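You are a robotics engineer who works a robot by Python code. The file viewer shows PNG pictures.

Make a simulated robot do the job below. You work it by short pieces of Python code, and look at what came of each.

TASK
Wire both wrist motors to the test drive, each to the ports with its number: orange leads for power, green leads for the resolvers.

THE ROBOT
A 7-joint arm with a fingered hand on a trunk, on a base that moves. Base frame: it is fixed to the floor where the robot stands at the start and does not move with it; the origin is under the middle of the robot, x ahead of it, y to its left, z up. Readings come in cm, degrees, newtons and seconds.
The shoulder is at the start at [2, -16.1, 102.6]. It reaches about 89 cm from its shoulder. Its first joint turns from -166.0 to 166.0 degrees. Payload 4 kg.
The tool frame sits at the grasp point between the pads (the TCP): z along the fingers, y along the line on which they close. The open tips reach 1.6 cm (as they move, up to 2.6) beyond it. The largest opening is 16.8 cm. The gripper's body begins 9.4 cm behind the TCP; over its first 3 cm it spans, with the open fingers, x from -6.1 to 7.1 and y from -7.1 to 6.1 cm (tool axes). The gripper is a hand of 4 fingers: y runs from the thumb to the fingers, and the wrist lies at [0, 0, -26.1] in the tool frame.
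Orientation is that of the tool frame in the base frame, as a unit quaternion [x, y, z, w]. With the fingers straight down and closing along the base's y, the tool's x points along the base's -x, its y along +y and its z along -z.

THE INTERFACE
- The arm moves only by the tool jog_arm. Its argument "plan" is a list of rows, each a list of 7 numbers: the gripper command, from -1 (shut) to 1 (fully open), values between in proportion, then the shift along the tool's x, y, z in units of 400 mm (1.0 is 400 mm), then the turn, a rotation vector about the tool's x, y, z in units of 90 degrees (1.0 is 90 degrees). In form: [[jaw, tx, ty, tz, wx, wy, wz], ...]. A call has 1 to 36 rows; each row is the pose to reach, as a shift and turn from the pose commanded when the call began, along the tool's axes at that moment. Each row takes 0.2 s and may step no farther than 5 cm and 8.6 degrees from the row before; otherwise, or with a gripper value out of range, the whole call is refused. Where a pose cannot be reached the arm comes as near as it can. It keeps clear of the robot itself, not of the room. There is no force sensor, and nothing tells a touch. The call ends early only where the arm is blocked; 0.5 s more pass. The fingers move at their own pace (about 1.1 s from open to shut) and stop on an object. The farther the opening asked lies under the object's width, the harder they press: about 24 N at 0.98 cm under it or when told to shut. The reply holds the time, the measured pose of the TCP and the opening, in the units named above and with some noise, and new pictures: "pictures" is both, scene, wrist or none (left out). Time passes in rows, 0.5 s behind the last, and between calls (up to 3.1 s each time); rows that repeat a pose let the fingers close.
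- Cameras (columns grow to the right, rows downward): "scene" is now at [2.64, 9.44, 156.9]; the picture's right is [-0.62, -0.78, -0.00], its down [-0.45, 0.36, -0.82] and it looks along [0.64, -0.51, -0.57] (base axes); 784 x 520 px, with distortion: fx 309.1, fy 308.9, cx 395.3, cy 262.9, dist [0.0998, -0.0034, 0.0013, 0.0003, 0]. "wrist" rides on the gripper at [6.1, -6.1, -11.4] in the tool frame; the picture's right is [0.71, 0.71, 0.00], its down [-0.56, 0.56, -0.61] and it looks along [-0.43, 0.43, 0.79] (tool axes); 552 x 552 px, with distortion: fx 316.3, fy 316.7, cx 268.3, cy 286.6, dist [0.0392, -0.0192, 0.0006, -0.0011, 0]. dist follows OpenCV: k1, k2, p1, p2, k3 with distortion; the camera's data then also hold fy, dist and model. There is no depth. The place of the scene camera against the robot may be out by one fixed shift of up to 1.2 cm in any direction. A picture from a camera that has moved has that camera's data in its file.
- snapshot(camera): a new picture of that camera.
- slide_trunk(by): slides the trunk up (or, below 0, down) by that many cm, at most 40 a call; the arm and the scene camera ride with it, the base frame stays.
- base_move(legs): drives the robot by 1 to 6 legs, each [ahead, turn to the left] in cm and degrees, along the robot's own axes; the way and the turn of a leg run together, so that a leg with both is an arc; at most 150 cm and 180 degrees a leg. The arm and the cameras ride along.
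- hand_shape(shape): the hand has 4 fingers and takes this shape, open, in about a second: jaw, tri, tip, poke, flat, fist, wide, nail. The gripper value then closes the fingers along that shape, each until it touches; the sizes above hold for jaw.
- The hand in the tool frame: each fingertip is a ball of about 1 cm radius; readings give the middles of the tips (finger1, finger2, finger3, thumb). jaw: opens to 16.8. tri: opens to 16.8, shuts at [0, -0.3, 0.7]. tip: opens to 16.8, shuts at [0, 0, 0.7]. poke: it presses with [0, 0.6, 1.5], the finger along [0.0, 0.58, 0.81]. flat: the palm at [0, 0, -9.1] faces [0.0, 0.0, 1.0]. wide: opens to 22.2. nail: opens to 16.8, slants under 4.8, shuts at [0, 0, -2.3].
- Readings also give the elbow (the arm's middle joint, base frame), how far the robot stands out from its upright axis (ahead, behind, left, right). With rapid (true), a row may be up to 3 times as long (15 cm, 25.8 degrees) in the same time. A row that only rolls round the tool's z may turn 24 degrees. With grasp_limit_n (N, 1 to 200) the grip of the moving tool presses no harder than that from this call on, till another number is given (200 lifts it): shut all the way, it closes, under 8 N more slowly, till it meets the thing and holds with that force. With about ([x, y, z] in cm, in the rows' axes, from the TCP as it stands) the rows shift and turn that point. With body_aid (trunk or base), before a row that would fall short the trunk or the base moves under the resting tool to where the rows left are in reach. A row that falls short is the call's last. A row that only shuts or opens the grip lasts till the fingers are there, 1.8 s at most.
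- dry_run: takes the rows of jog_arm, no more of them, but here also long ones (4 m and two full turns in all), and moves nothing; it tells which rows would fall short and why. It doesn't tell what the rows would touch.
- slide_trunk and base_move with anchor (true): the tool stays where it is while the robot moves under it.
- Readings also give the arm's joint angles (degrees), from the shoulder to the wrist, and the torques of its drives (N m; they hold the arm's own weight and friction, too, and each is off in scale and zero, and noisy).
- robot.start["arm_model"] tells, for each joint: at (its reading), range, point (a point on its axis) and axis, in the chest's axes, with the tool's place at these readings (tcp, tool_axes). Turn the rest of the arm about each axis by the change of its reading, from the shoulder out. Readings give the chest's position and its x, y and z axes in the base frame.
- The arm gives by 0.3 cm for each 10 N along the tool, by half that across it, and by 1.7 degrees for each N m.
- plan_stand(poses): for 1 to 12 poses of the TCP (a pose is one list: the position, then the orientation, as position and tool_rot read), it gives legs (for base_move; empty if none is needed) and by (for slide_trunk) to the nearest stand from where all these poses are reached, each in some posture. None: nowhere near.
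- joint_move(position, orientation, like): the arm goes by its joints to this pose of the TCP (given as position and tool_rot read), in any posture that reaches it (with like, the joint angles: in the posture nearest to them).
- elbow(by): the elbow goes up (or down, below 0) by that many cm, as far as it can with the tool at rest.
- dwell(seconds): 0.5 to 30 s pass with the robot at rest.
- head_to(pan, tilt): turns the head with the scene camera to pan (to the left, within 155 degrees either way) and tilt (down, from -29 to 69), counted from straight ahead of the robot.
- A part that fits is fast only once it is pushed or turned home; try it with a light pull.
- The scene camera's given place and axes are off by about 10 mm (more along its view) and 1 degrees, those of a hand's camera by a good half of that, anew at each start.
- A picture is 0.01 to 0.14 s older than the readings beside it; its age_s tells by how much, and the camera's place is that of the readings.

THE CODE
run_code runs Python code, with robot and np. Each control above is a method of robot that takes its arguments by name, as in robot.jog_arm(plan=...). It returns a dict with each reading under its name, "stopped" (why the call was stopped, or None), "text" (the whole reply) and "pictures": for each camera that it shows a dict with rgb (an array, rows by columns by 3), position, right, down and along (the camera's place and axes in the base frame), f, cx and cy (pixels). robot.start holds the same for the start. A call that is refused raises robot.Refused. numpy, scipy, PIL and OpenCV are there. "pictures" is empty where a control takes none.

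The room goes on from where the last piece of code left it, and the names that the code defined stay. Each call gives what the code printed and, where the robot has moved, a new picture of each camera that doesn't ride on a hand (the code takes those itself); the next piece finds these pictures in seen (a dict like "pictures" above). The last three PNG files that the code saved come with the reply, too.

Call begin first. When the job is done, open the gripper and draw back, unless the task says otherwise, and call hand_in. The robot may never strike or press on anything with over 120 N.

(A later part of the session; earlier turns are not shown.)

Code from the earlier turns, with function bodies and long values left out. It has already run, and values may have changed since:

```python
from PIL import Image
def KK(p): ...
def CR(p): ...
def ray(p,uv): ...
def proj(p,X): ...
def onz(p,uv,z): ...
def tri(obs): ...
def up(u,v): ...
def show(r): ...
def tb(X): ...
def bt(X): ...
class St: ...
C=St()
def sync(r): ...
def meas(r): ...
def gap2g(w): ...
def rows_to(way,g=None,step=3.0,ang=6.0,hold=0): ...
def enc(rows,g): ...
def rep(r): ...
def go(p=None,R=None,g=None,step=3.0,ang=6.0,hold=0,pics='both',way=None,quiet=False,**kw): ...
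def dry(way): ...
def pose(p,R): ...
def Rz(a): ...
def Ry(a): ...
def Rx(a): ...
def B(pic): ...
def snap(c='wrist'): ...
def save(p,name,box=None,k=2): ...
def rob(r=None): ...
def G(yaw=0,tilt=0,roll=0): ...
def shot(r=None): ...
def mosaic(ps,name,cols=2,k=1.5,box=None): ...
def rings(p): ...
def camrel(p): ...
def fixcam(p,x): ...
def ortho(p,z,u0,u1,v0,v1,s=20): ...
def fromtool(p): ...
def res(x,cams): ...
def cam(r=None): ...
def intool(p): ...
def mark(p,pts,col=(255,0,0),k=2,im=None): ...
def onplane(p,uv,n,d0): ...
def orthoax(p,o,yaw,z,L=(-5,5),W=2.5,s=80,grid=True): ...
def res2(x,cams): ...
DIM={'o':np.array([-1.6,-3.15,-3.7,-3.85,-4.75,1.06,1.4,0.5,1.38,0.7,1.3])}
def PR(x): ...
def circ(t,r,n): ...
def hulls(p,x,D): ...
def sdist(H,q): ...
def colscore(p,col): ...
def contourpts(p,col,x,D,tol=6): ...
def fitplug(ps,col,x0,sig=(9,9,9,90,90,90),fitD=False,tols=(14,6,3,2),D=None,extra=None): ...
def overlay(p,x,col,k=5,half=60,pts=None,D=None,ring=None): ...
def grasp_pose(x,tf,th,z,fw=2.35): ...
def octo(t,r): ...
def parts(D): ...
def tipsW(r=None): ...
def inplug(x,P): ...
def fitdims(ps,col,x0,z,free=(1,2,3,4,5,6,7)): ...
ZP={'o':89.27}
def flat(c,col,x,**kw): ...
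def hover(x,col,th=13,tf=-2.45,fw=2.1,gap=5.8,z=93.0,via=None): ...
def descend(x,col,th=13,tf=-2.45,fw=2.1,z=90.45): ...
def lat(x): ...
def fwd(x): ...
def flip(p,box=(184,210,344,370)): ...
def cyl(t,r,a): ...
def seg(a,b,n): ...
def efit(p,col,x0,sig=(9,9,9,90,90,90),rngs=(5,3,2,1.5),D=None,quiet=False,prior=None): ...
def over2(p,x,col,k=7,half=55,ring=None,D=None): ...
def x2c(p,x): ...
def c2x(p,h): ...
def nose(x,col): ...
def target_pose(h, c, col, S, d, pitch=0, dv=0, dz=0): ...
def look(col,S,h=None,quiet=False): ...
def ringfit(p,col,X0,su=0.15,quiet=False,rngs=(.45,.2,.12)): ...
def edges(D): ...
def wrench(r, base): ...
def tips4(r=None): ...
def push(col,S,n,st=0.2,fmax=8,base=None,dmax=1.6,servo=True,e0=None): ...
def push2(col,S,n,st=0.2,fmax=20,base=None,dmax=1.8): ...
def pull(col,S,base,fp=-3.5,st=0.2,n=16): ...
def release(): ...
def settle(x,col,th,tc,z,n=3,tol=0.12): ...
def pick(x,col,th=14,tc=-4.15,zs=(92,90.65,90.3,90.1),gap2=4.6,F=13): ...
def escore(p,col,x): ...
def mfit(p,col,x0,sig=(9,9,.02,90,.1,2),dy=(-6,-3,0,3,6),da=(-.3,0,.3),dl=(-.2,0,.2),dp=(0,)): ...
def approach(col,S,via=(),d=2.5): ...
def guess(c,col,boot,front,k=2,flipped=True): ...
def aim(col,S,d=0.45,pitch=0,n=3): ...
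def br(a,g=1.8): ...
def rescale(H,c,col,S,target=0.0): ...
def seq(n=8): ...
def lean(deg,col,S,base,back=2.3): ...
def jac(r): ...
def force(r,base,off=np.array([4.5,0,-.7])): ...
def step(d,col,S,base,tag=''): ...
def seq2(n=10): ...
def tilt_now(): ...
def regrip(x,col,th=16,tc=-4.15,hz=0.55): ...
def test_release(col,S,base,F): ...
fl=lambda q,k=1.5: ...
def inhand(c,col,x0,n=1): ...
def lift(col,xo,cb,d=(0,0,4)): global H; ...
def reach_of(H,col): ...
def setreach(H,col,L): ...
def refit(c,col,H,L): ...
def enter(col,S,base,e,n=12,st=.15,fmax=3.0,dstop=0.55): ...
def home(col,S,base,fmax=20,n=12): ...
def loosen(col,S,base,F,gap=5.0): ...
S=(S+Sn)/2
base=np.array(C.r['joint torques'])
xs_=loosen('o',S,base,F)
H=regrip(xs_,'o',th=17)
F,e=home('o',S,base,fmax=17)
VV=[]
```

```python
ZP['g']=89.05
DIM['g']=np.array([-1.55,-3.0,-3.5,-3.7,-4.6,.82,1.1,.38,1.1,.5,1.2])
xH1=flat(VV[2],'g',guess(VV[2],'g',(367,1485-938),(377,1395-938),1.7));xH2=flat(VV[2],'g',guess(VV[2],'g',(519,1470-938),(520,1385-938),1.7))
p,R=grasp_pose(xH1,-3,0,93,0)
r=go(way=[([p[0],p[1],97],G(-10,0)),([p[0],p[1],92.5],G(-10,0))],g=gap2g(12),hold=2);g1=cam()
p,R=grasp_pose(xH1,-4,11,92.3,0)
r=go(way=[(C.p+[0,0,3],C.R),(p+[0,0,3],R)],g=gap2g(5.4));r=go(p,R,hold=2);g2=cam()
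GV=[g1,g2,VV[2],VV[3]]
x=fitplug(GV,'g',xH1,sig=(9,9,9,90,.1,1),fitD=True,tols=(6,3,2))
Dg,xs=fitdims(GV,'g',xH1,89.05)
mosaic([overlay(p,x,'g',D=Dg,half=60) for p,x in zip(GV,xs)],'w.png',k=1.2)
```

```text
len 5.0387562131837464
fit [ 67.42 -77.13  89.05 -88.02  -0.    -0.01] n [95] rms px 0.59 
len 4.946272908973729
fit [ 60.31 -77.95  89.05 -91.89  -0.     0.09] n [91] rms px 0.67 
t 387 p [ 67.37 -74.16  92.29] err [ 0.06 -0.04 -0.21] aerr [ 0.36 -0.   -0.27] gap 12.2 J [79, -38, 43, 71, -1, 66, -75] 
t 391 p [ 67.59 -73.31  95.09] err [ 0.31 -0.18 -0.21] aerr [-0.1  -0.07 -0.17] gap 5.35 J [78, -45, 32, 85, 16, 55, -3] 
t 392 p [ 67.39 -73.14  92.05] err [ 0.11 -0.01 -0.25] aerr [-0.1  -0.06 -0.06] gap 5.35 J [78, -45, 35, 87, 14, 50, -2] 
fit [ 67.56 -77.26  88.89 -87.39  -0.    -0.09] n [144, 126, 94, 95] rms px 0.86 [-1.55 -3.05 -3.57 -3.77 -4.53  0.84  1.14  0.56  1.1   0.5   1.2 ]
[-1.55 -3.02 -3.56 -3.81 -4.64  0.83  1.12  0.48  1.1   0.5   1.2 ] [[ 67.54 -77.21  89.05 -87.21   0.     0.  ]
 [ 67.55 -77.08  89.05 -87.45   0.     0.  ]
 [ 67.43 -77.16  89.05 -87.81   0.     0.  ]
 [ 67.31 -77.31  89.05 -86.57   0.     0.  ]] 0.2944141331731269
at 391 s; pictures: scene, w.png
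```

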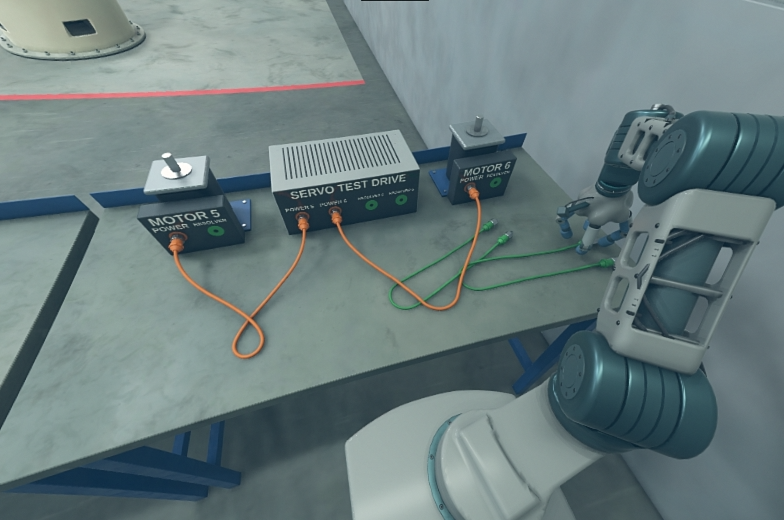

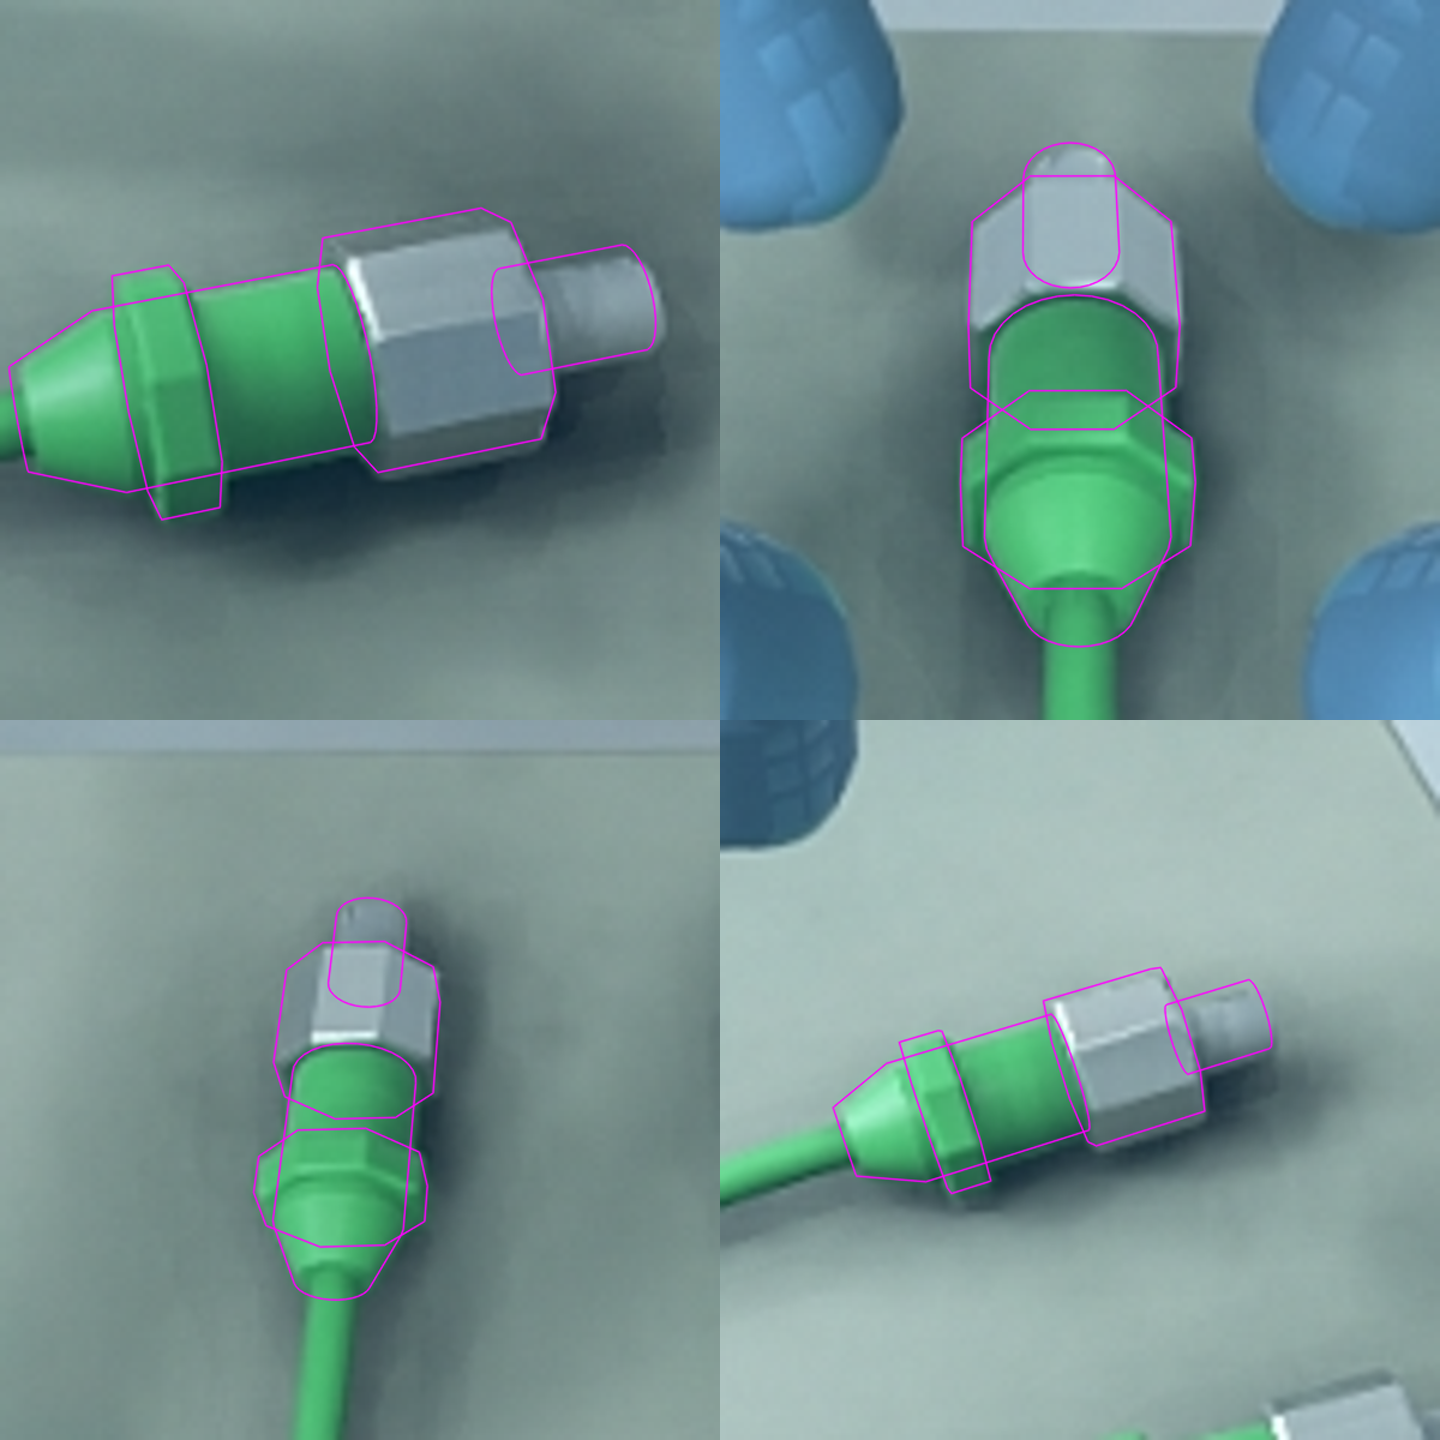

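```python
DIM['g']=np.array([-1.56,-3.03,-3.57,-3.81,-4.72,0.83,1.12,0.38,1.11,0.5,1.25])
xH1=xs[1]
xo,co,ca,cb=pick(xH1,'g',th=7,tc=-4.0,zs=(91.6,90.4,90.05,89.85),gap2=4.2,F=12)
Image.fromarray(over2(co,xo,'g')).save('w1.png')
lift('g',xo,cb,d=np.array([0,0,4]));print(reach_of(H,'g'))
```

```text
fit [ 67.56 -77.08  89.05 -87.3    0.     0.  ] n [131] rms px 0.45 
  tcp in plug [-3.91  0.06  2.29] [-0.15, -0.64, -18.25, -6.06, 0.14, -0.14, 0.05]
fit [ 67.49 -77.07  89.05 -87.23   0.    -0.01] n [133] rms px 0.41 
  tcp in plug [-4.13  0.09  1.11] [-0.26, 0.13, -17.64, -6.33, 0.11, -0.15, -0.03]
efit [ 67.43 -77.03  89.04 -87.84  -0.     0.15] 93 rms 0.50
[ 1.45  2.48 -2.59 -1.48] [0.93, 0.85, -13.3, -3.62, 0.64, -0.36, 0.05]
t 397 p [ 67.52 -72.95  89.88] err [0.21 0.09 0.03] aerr [ 0.3  -0.23  0.23] gap 1.57 J [78, -42, 39, 85, 8, 52, 0] 
[[1.33, -0.02, 0.69], [-0.03, 2.27, 0.59], [-2.32, 0.05, 0.65], [0.01, -1.31, 0.7]]
mfit [ 67.72 -77.14  89.06 -86.85   0.05  -0.33] score [1696, 1653, 1721, 1743, 1743, 1765]
[[-5.06  0.96  0.03]
 [-2.5   1.61  0.44]
 [-2.46 -1.58  0.37]
 [-5.04 -0.89  0.02]]
t 398 p [ 67.49 -73.12  93.6 ] err [ 0.18 -0.09 -0.25] aerr [ 0.23 -0.14  0.12] gap 1.5 J [76, -40, 35, 83, 10, 57, -2] 
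[[1.43, 0.1, 0.76], [-0.03, 2.27, 0.59], [-2.32, 0.05, 0.65], [0.01, -1.31, 0.7]]
mfit [ 67.66 -77.26  92.91 -86.71   4.09  -0.28] score [1973, 1657, 2014, 1972, 1657, 2042]
5.351481461212806
at 398 s; pictures: scene, w1.png, w.png
```

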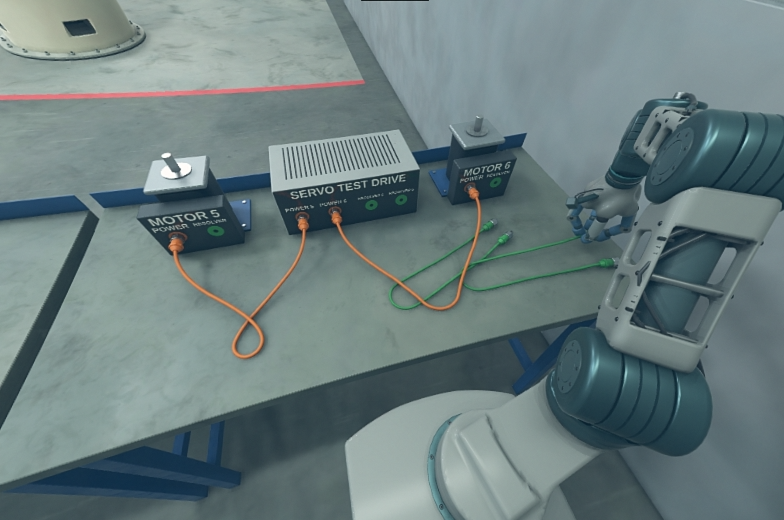

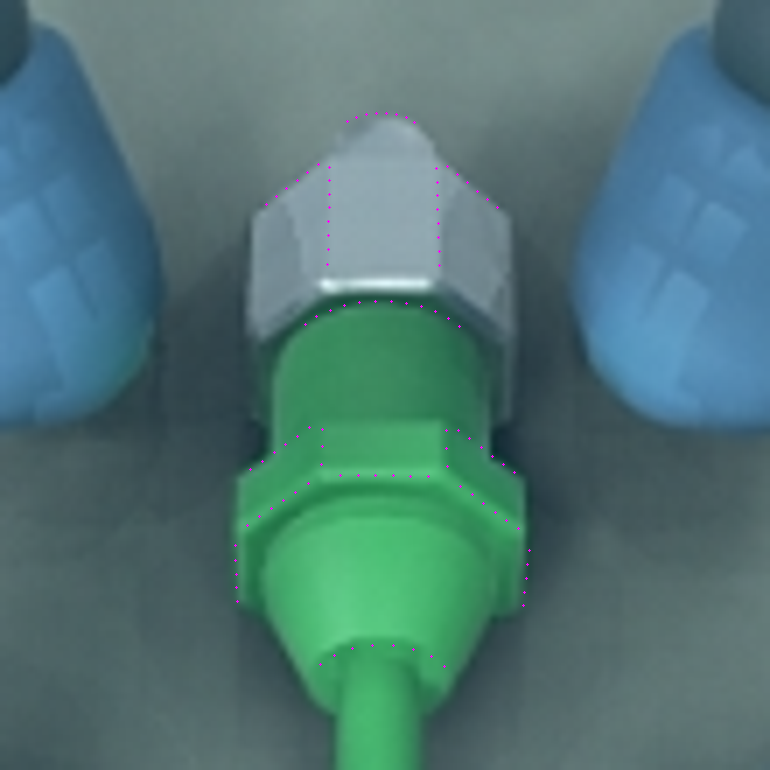

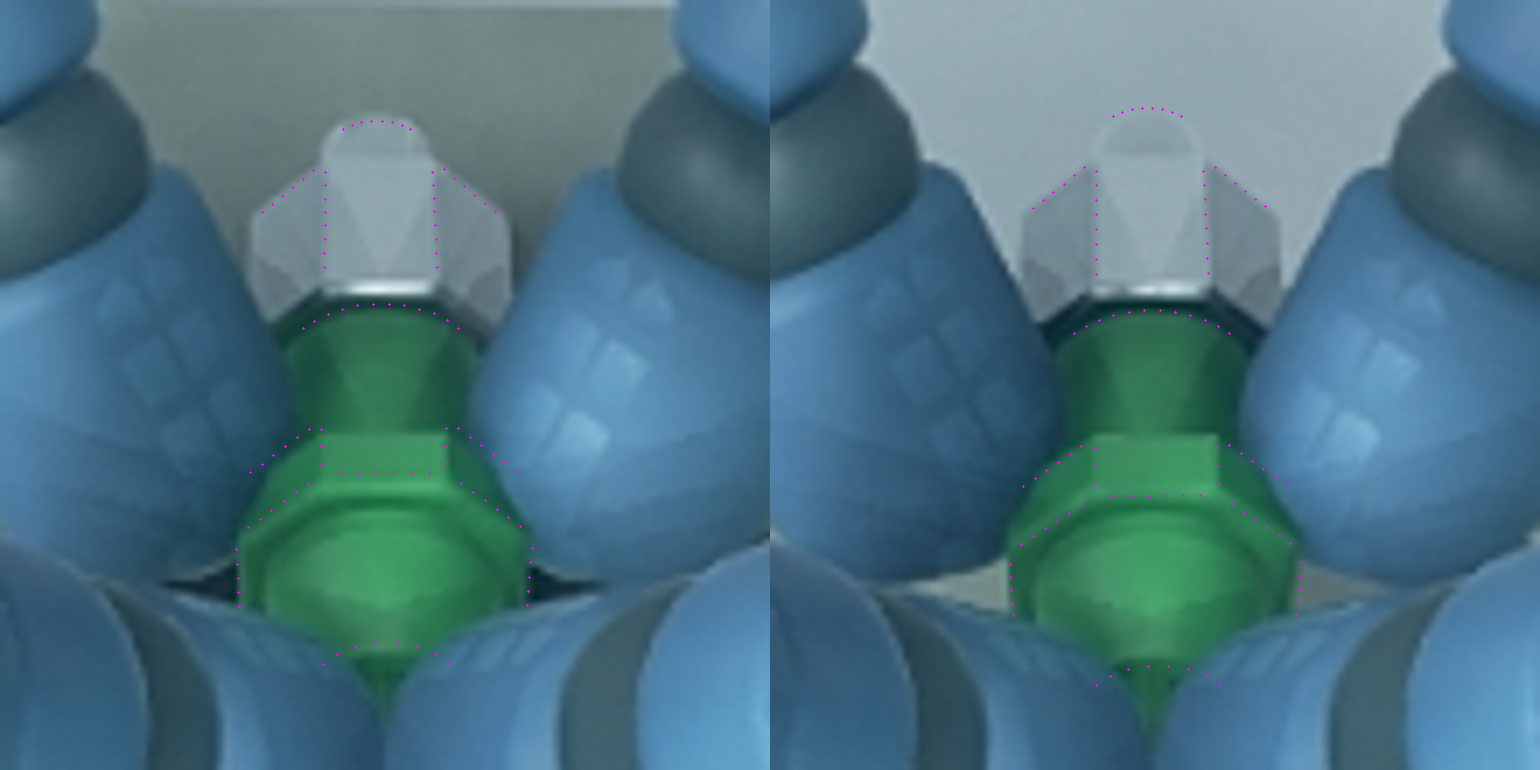

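```python
def sc(box=(360,130,680,350),k=4,name='s.png'): save(C.r['pictures']['scene']['rgb'],name,box,k)
base=np.array(C.r['joint torques'])
r=go(way=[([70,-73,102],G(-80,7)),([80,-70,108],G(-55,7))],step=2,hold=2);s1=r['pictures']['scene']['rgb'];c=cam();print(tips4())
sc();save(c['rgb'][::-1,::-1].copy(),'w.png',k=1.5)
```

```text
t 401 p [ 78.76 -70.42 106.78] err [-1.24 -0.42 -1.22] aerr [ 0.5  -0.31 -3.52] gap 1.5 J [37, 2, 40, 49, 22, 85, -46] 
[ 1.28  2.27 -2.32 -1.31]
at 401 s; pictures: scene, s.png, w.png
```

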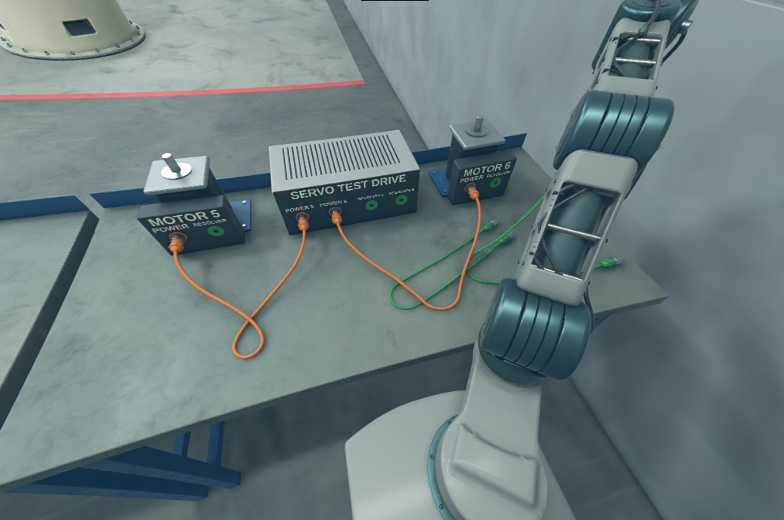

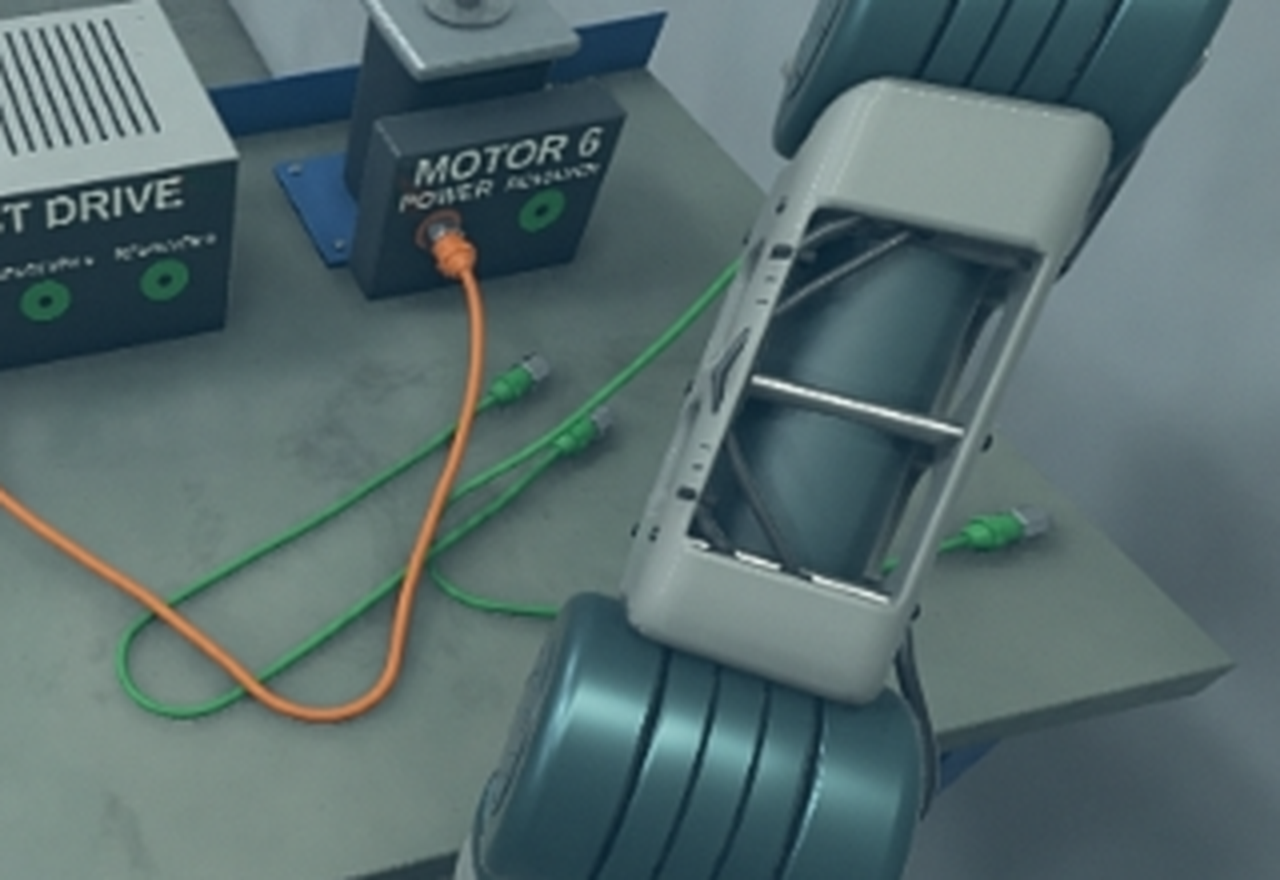

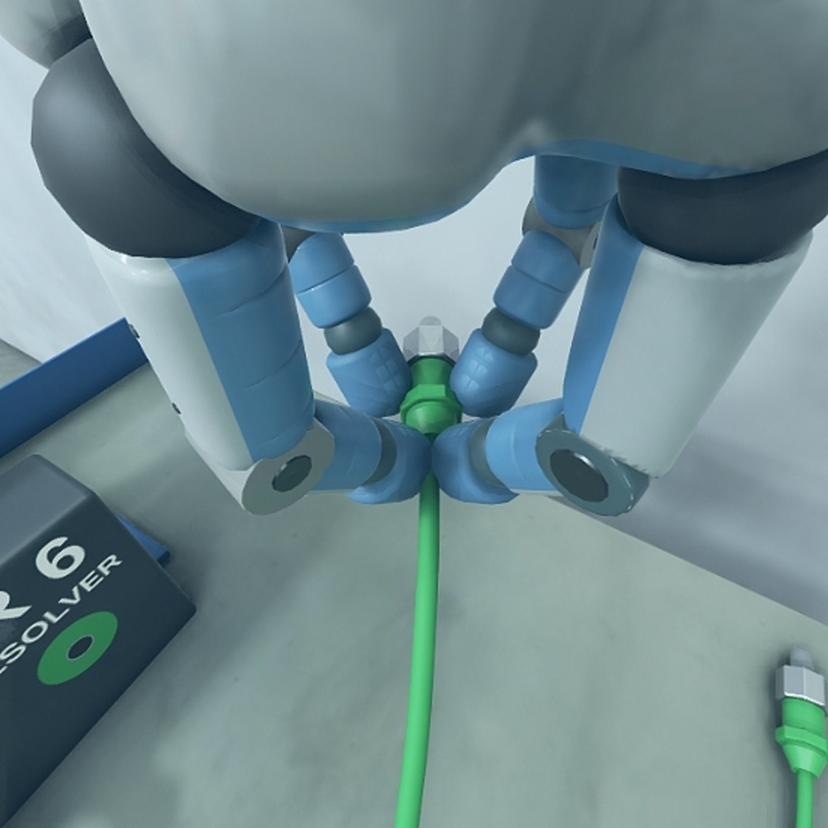

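```python
print(C.r['text'])
sync(C.r)
dry([([77,-72,108],G(-60,30)),([75,-80,110],G(-70,35)),([74,-86,112],G(-75,40))])
```

```text
t: 401.2
position: [54.73, -90.37, 106.78]
tool_rot: [0.867, 0.495, -0.011, 0.058]
finger_gap: 1.5
shape: jaw
fingertips: [[1.28, -0.02, 0.74], [-0.03, 2.27, 0.59], [-2.32, 0.05, 0.65], [0.01, -1.31, 0.7]]
joint angles: [36.6, 1.5, 39.6, 48.6, 21.6, 84.9, -46.2]
joint torques: [-0.37, -0.37, -19.68, -6.66, 0.11, -0.24, -0.02]
elbow: [39.88, -62.59, 128.2]
out of reach, approached as far as the arm can: row 12 (row 12: the arm can't take that pose from this posture; short by 1.7 cm and 4.0 degrees)
joints allow a turn about the tool's z of: [230.0, -130.0]
trunk travel left (down, up): [-58.7, 0.3]
robot x, y, heading: [13.2, -31.85, -16.7]
stands out: [63.9, 25.8, 26.7, 50.7]
chest position: [13.12, -31.84, 110.44]
chest axes: [[0.9563, -0.2925, -0.0003], [0.2925, 0.9563, 0.0], [0.0003, -0.0001, 1.0]]
head pan, tilt: [-14.9, 52.0]
every row is in reach
fingertips at the last pose, as now bent (base frame): [[46.6, -103.6, 111.0], [47.2, -105.5, 112.7], [44.0, -105.3, 112.7], [44.7, -103.5, 111.0]]
at 401 s; pictures: scene
```

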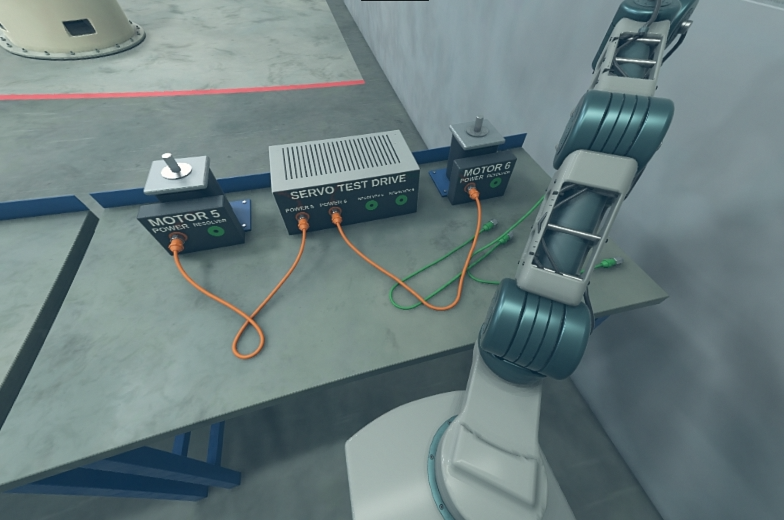

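```python
_go=go
def go(*a,**k):
    r=_go(*a,**k)
    if 'out of reach' in r['text']: print('OUT OF REACH');sync(r);raise RuntimeError('reach')
    return r
r=go([77,-72,108],G(-60,30),step=2,hold=2);sync(r);ims=[r['pictures']['scene']['rgb']]
for p,R in [([78,-77,110],G(-62,35)),([77,-82,112],G(-68,38))]:
    r=go(p,R,step=1.5,hold=2);ims.append(r['pictures']['scene']['rgb']);print(tips4(),r['joint torques'])
mosaic(ims,'s.png',cols=2,k=3,box=(370,150,660,340));save(cam()['rgb'][::-1,::-1].copy(),'w.png',k=1.5)
```

```text
t 403 p [ 76.88 -71.99 108.06] err [-0.12  0.01  0.06] aerr [-0.25  0.08  0.17] gap 1.5 J [39, -4, 14, 92, 18, 45, -36] 
t 404 p [ 77.99 -76.99 110.09] err [-0.01  0.01  0.09] aerr [ 0.07 -0.16 -0.18] gap 1.51 J [40, -2, 19, 83, 19, 43, -38] 
[ 1.25  2.15 -2.32 -1.31] [-0.51, -0.28, -16.31, -7.51, 0.37, -0.95, 0.03]
t 406 p [ 77.03 -81.95 111.97] err [ 0.03  0.05 -0.03] aerr [-0.02 -0.01 -0.23] gap 1.51 J [40, 0, 25, 72, 24, 46, -40] 
[ 1.25  2.15 -2.32 -1.31] [-0.59, -0.33, -17.64, -7.48, 0.25, -0.94, 0.0]
at 406 s; pictures: scene, s.png, w.png
```

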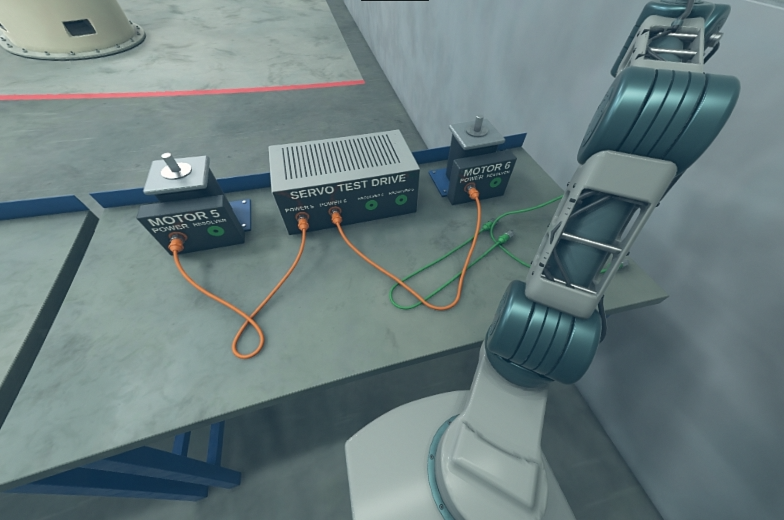

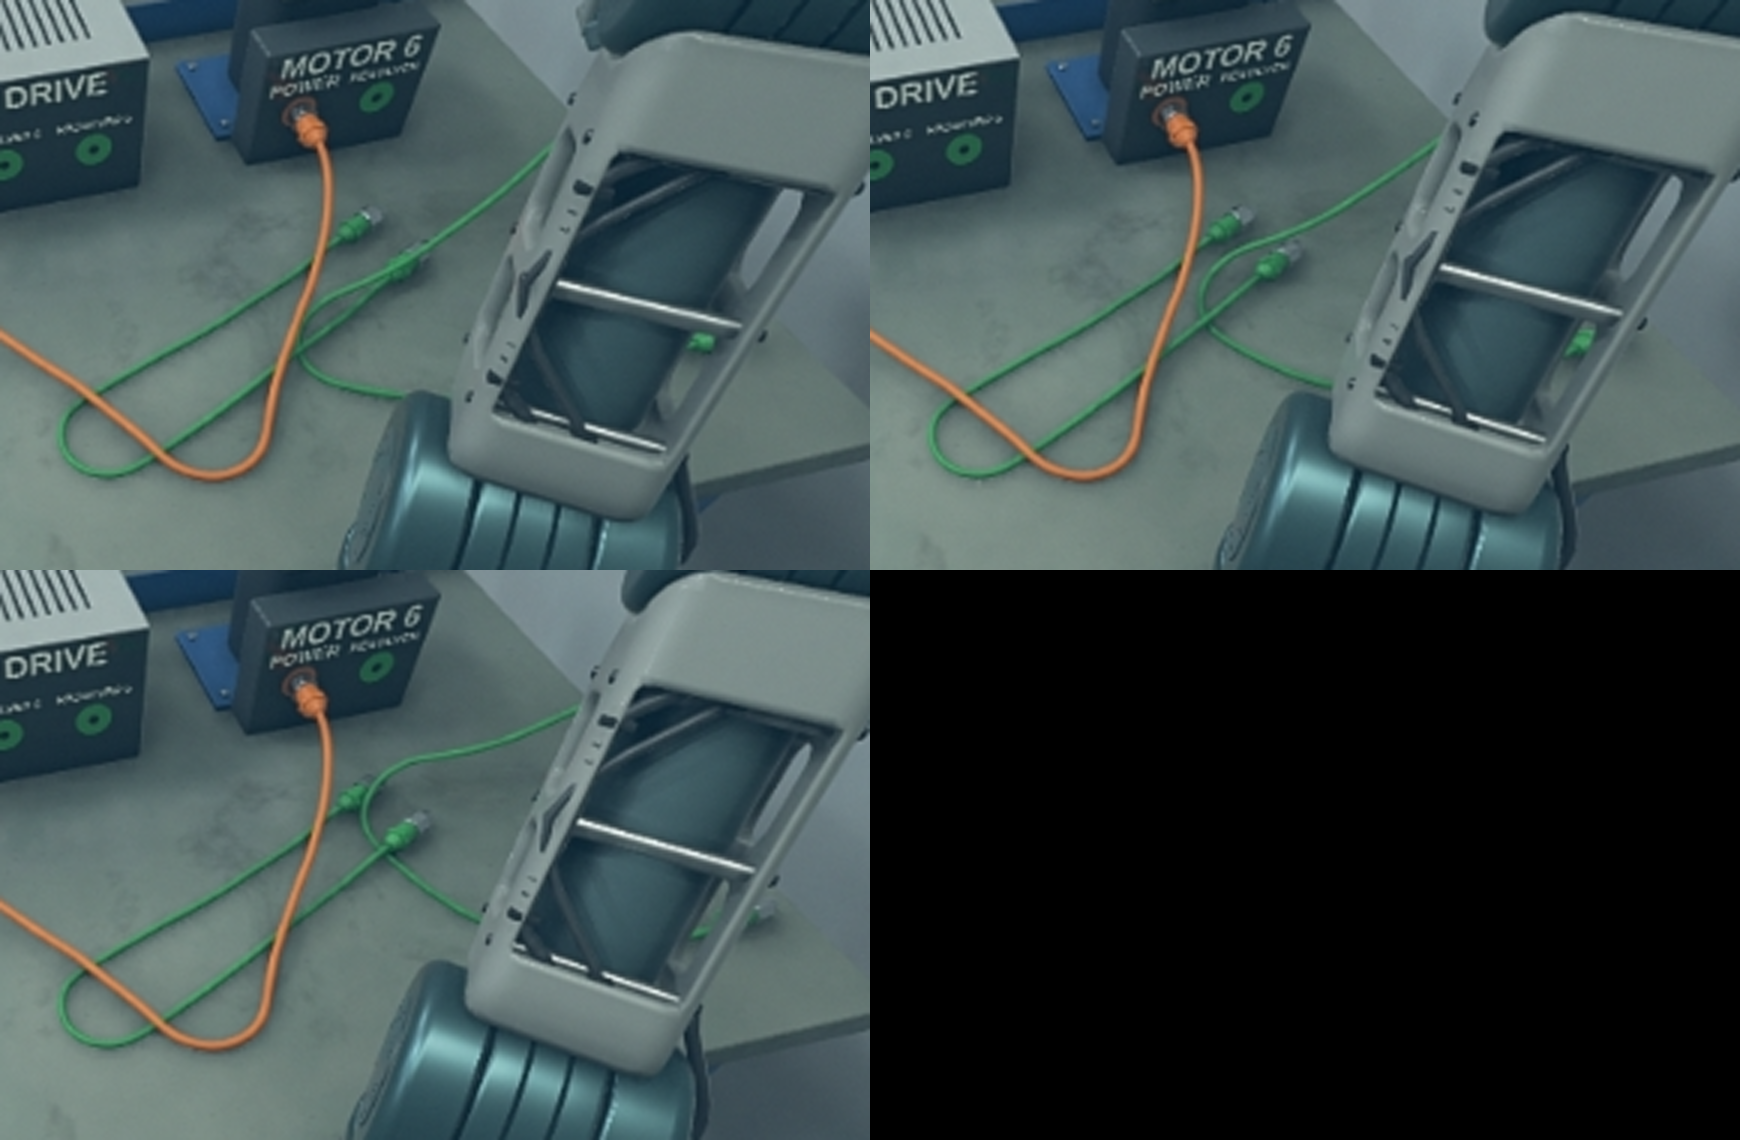

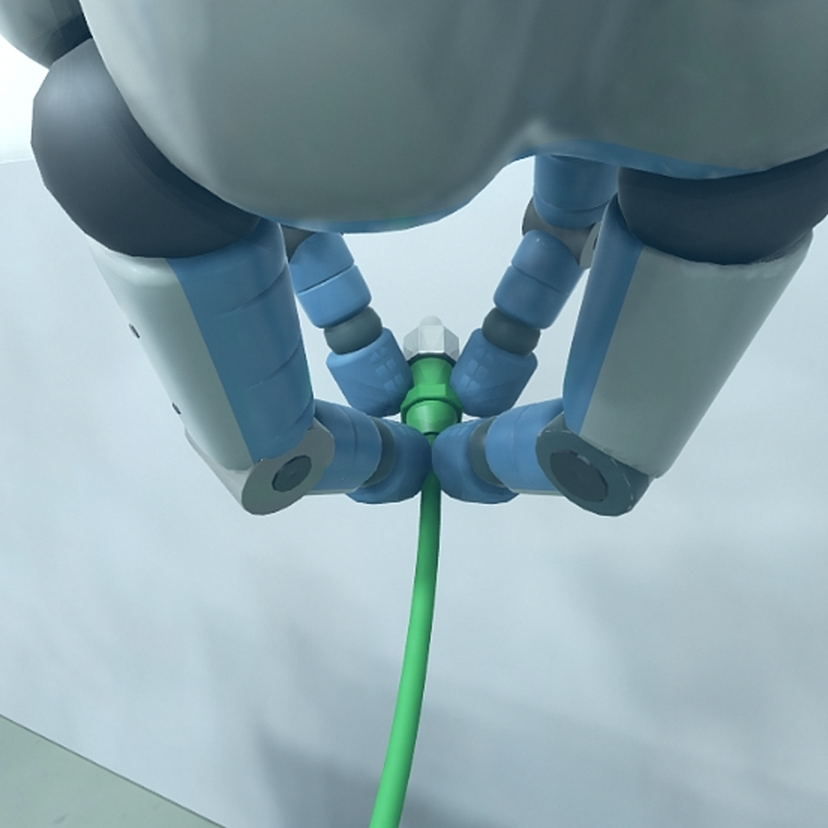

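```python
ims=[]
for p,R in [([75,-85,115],G(-70,42)),([73,-87,119],G(-72,46)),([71,-88,123],G(-75,50))]:
    r=go(p,R,step=1.2,hold=2);ims.append(r['pictures']['scene']['rgb']);print(tips4(),r['joint torques'])
mosaic(ims,'s.png',cols=2,k=3,box=(370,150,660,340))
```

```text
t 407 p [ 75.11 -84.77 114.98] err [ 0.11  0.23 -0.02] aerr [ 0.05  0.01 -0.25] gap 1.49 J [42, 1, 24, 69, 26, 45, -43] 
[ 1.35  2.31 -2.32 -1.31] [-0.57, -0.2, -17.49, -7.81, 0.22, -1.08, 0.02]
t 409 p [ 73.17 -86.81 118.87] err [ 0.17  0.19 -0.13] aerr [ 0.16  0.02 -0.1 ] gap 1.49 J [42, 2, 23, 66, 28, 45, -46] 
[ 1.35  2.31 -2.32 -1.34] [-0.3, -0.26, -16.82, -7.63, 0.12, -1.19, 0.01]
t 410 p [ 70.97 -87.84 122.88] err [-0.03  0.16 -0.12] aerr [-0.24 -0.08 -0.24] gap 1.49 J [41, 4, 22, 63, 33, 45, -49] 
[ 1.35  2.31 -2.32 -1.34] [-0.51, -0.36, -16.43, -7.73, 0.0, -1.23, -0.04]
at 410 s; pictures: scene, s.png
```

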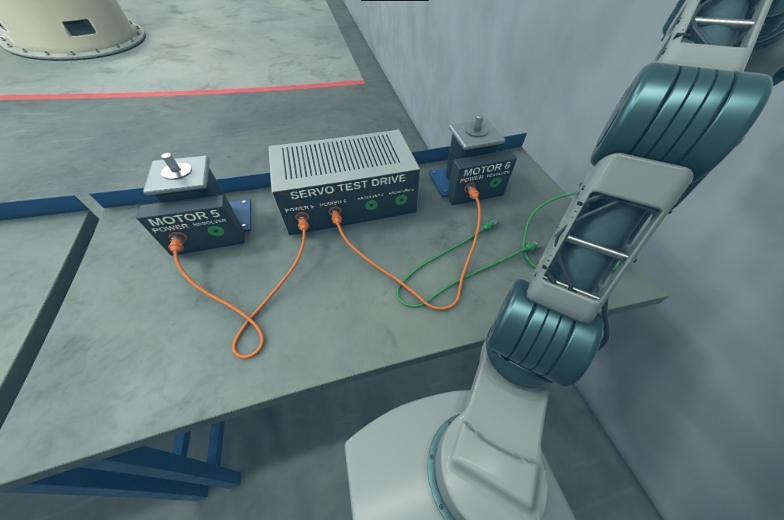

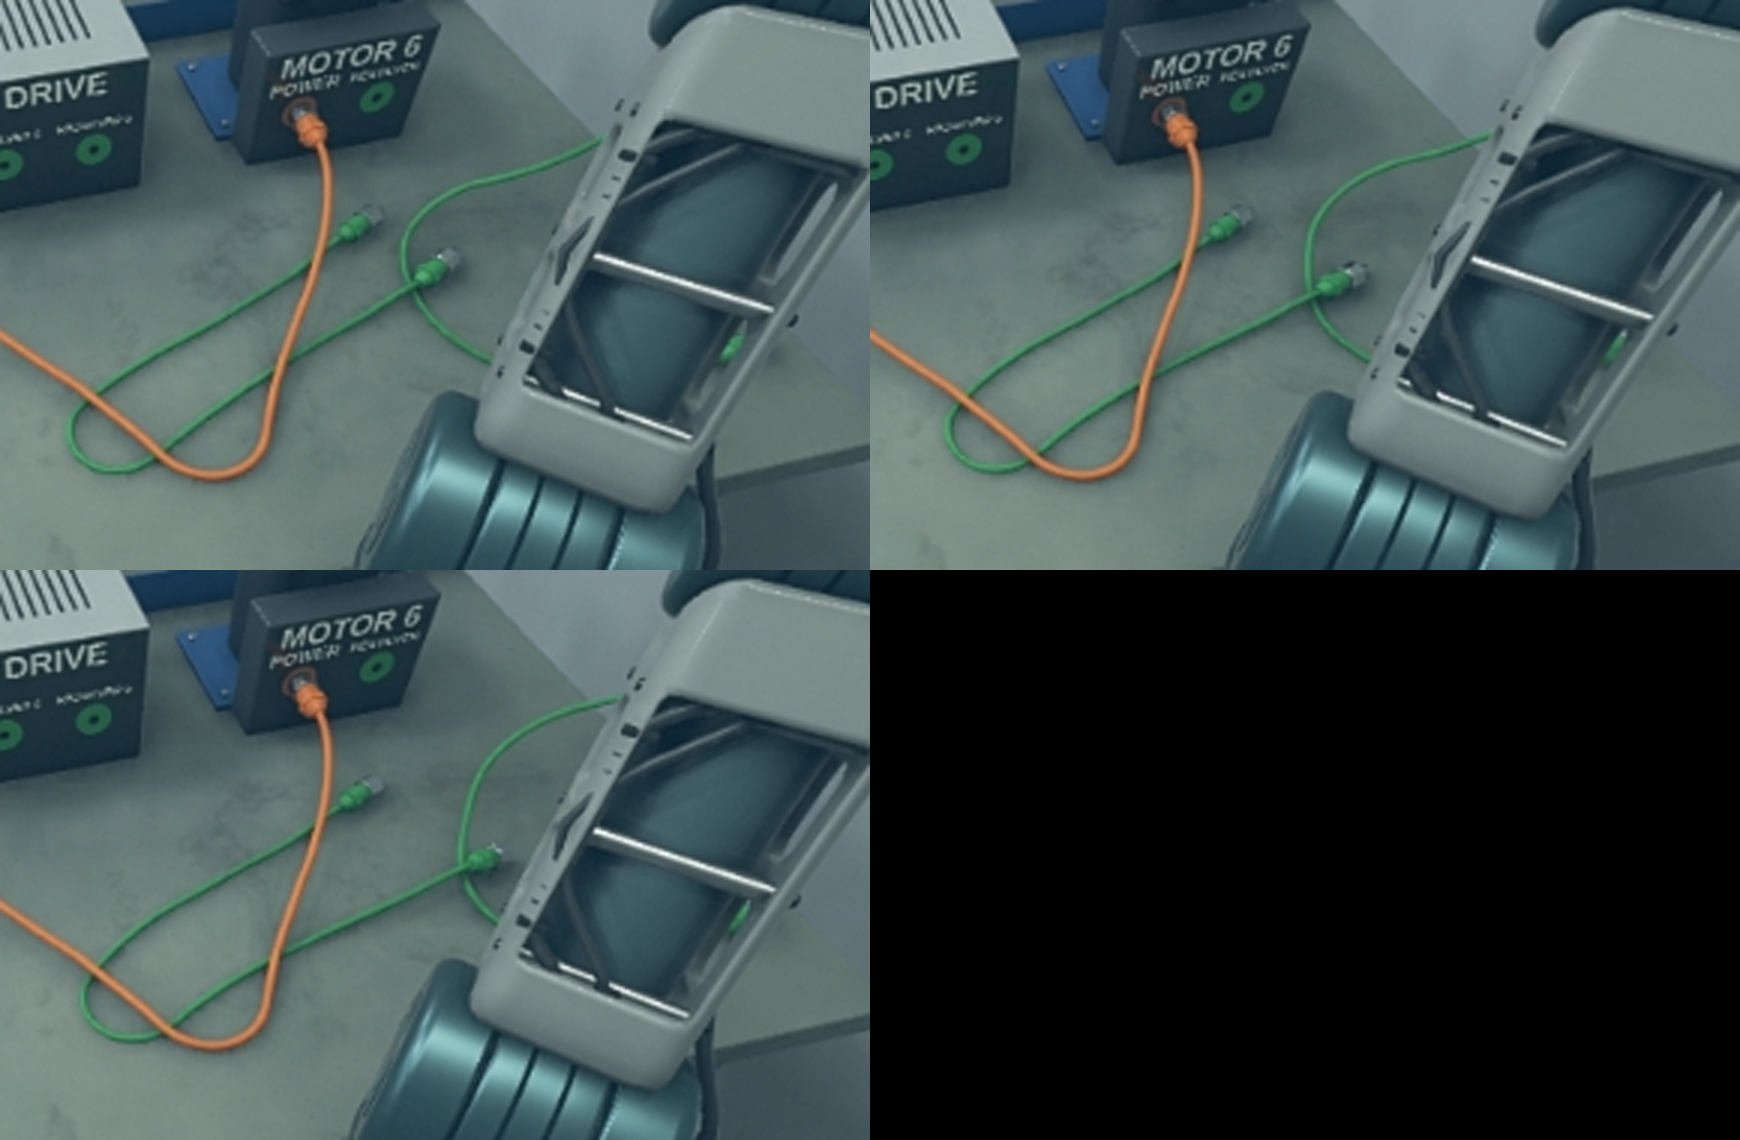

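```python
dry([([78,-80,112],G(-62,35)),([82,-75,100],G(-55,15)),([82,-74,90],G(-55,7))])
ims=[]
for p,R in [([78,-80,112],G(-62,35)),([81,-76,102],G(-55,18)),([81.5,-74,92],G(-55,7))]:
    r=go(p,R,step=1.8,hold=2);ims.append(r['pictures']['scene']['rgb']);print(tips4(),r['joint torques'])
mosaic(ims,'s.png',cols=2,k=3,box=(370,150,660,340));save(cam()['rgb'][::-1,::-1].copy(),'w.png',k=1.5)
```

```text
every row is in reach
fingertips at the last pose, as now bent (base frame): [[57.6, -93.5, 89.2], [59.0, -95.8, 89.6], [55.9, -96.8, 89.6], [55.8, -94.2, 89.3]]
t 412 p [ 78.16 -79.99 111.97] err [ 0.16  0.01 -0.03] aerr [-0.12 -0.16 -0.15] gap 1.49 J [40, 0, 24, 73, 18, 49, -41] 
[ 1.35  2.31 -2.32 -1.34] [0.03, -0.36, -17.24, -7.73, 0.01, -0.73, 0.06]
t 415 p [ 81.19 -75.74 102.03] err [0.19 0.26 0.03] aerr [-0.15 -0.32 -0.23] gap 1.47 J [41, -1, 39, 61, 10, 62, -39] 
[ 1.35  2.31 -2.32 -1.29] [-0.17, -0.3, -19.68, -7.07, -0.02, -0.48, 0.07]
t 416 p [ 81.6  -73.89  92.01] err [0.1  0.11 0.01] aerr [ 0.23 -0.3  -0.02] gap 1.46 J [40, 0, 54, 52, 4, 66, -34] 
[ 1.35  2.31 -2.32 -1.29] [-0.29, -0.16, -21.77, -6.73, 0.01, -0.21, 0.03]
at 417 s; pictures: scene, s.png, w.png
```

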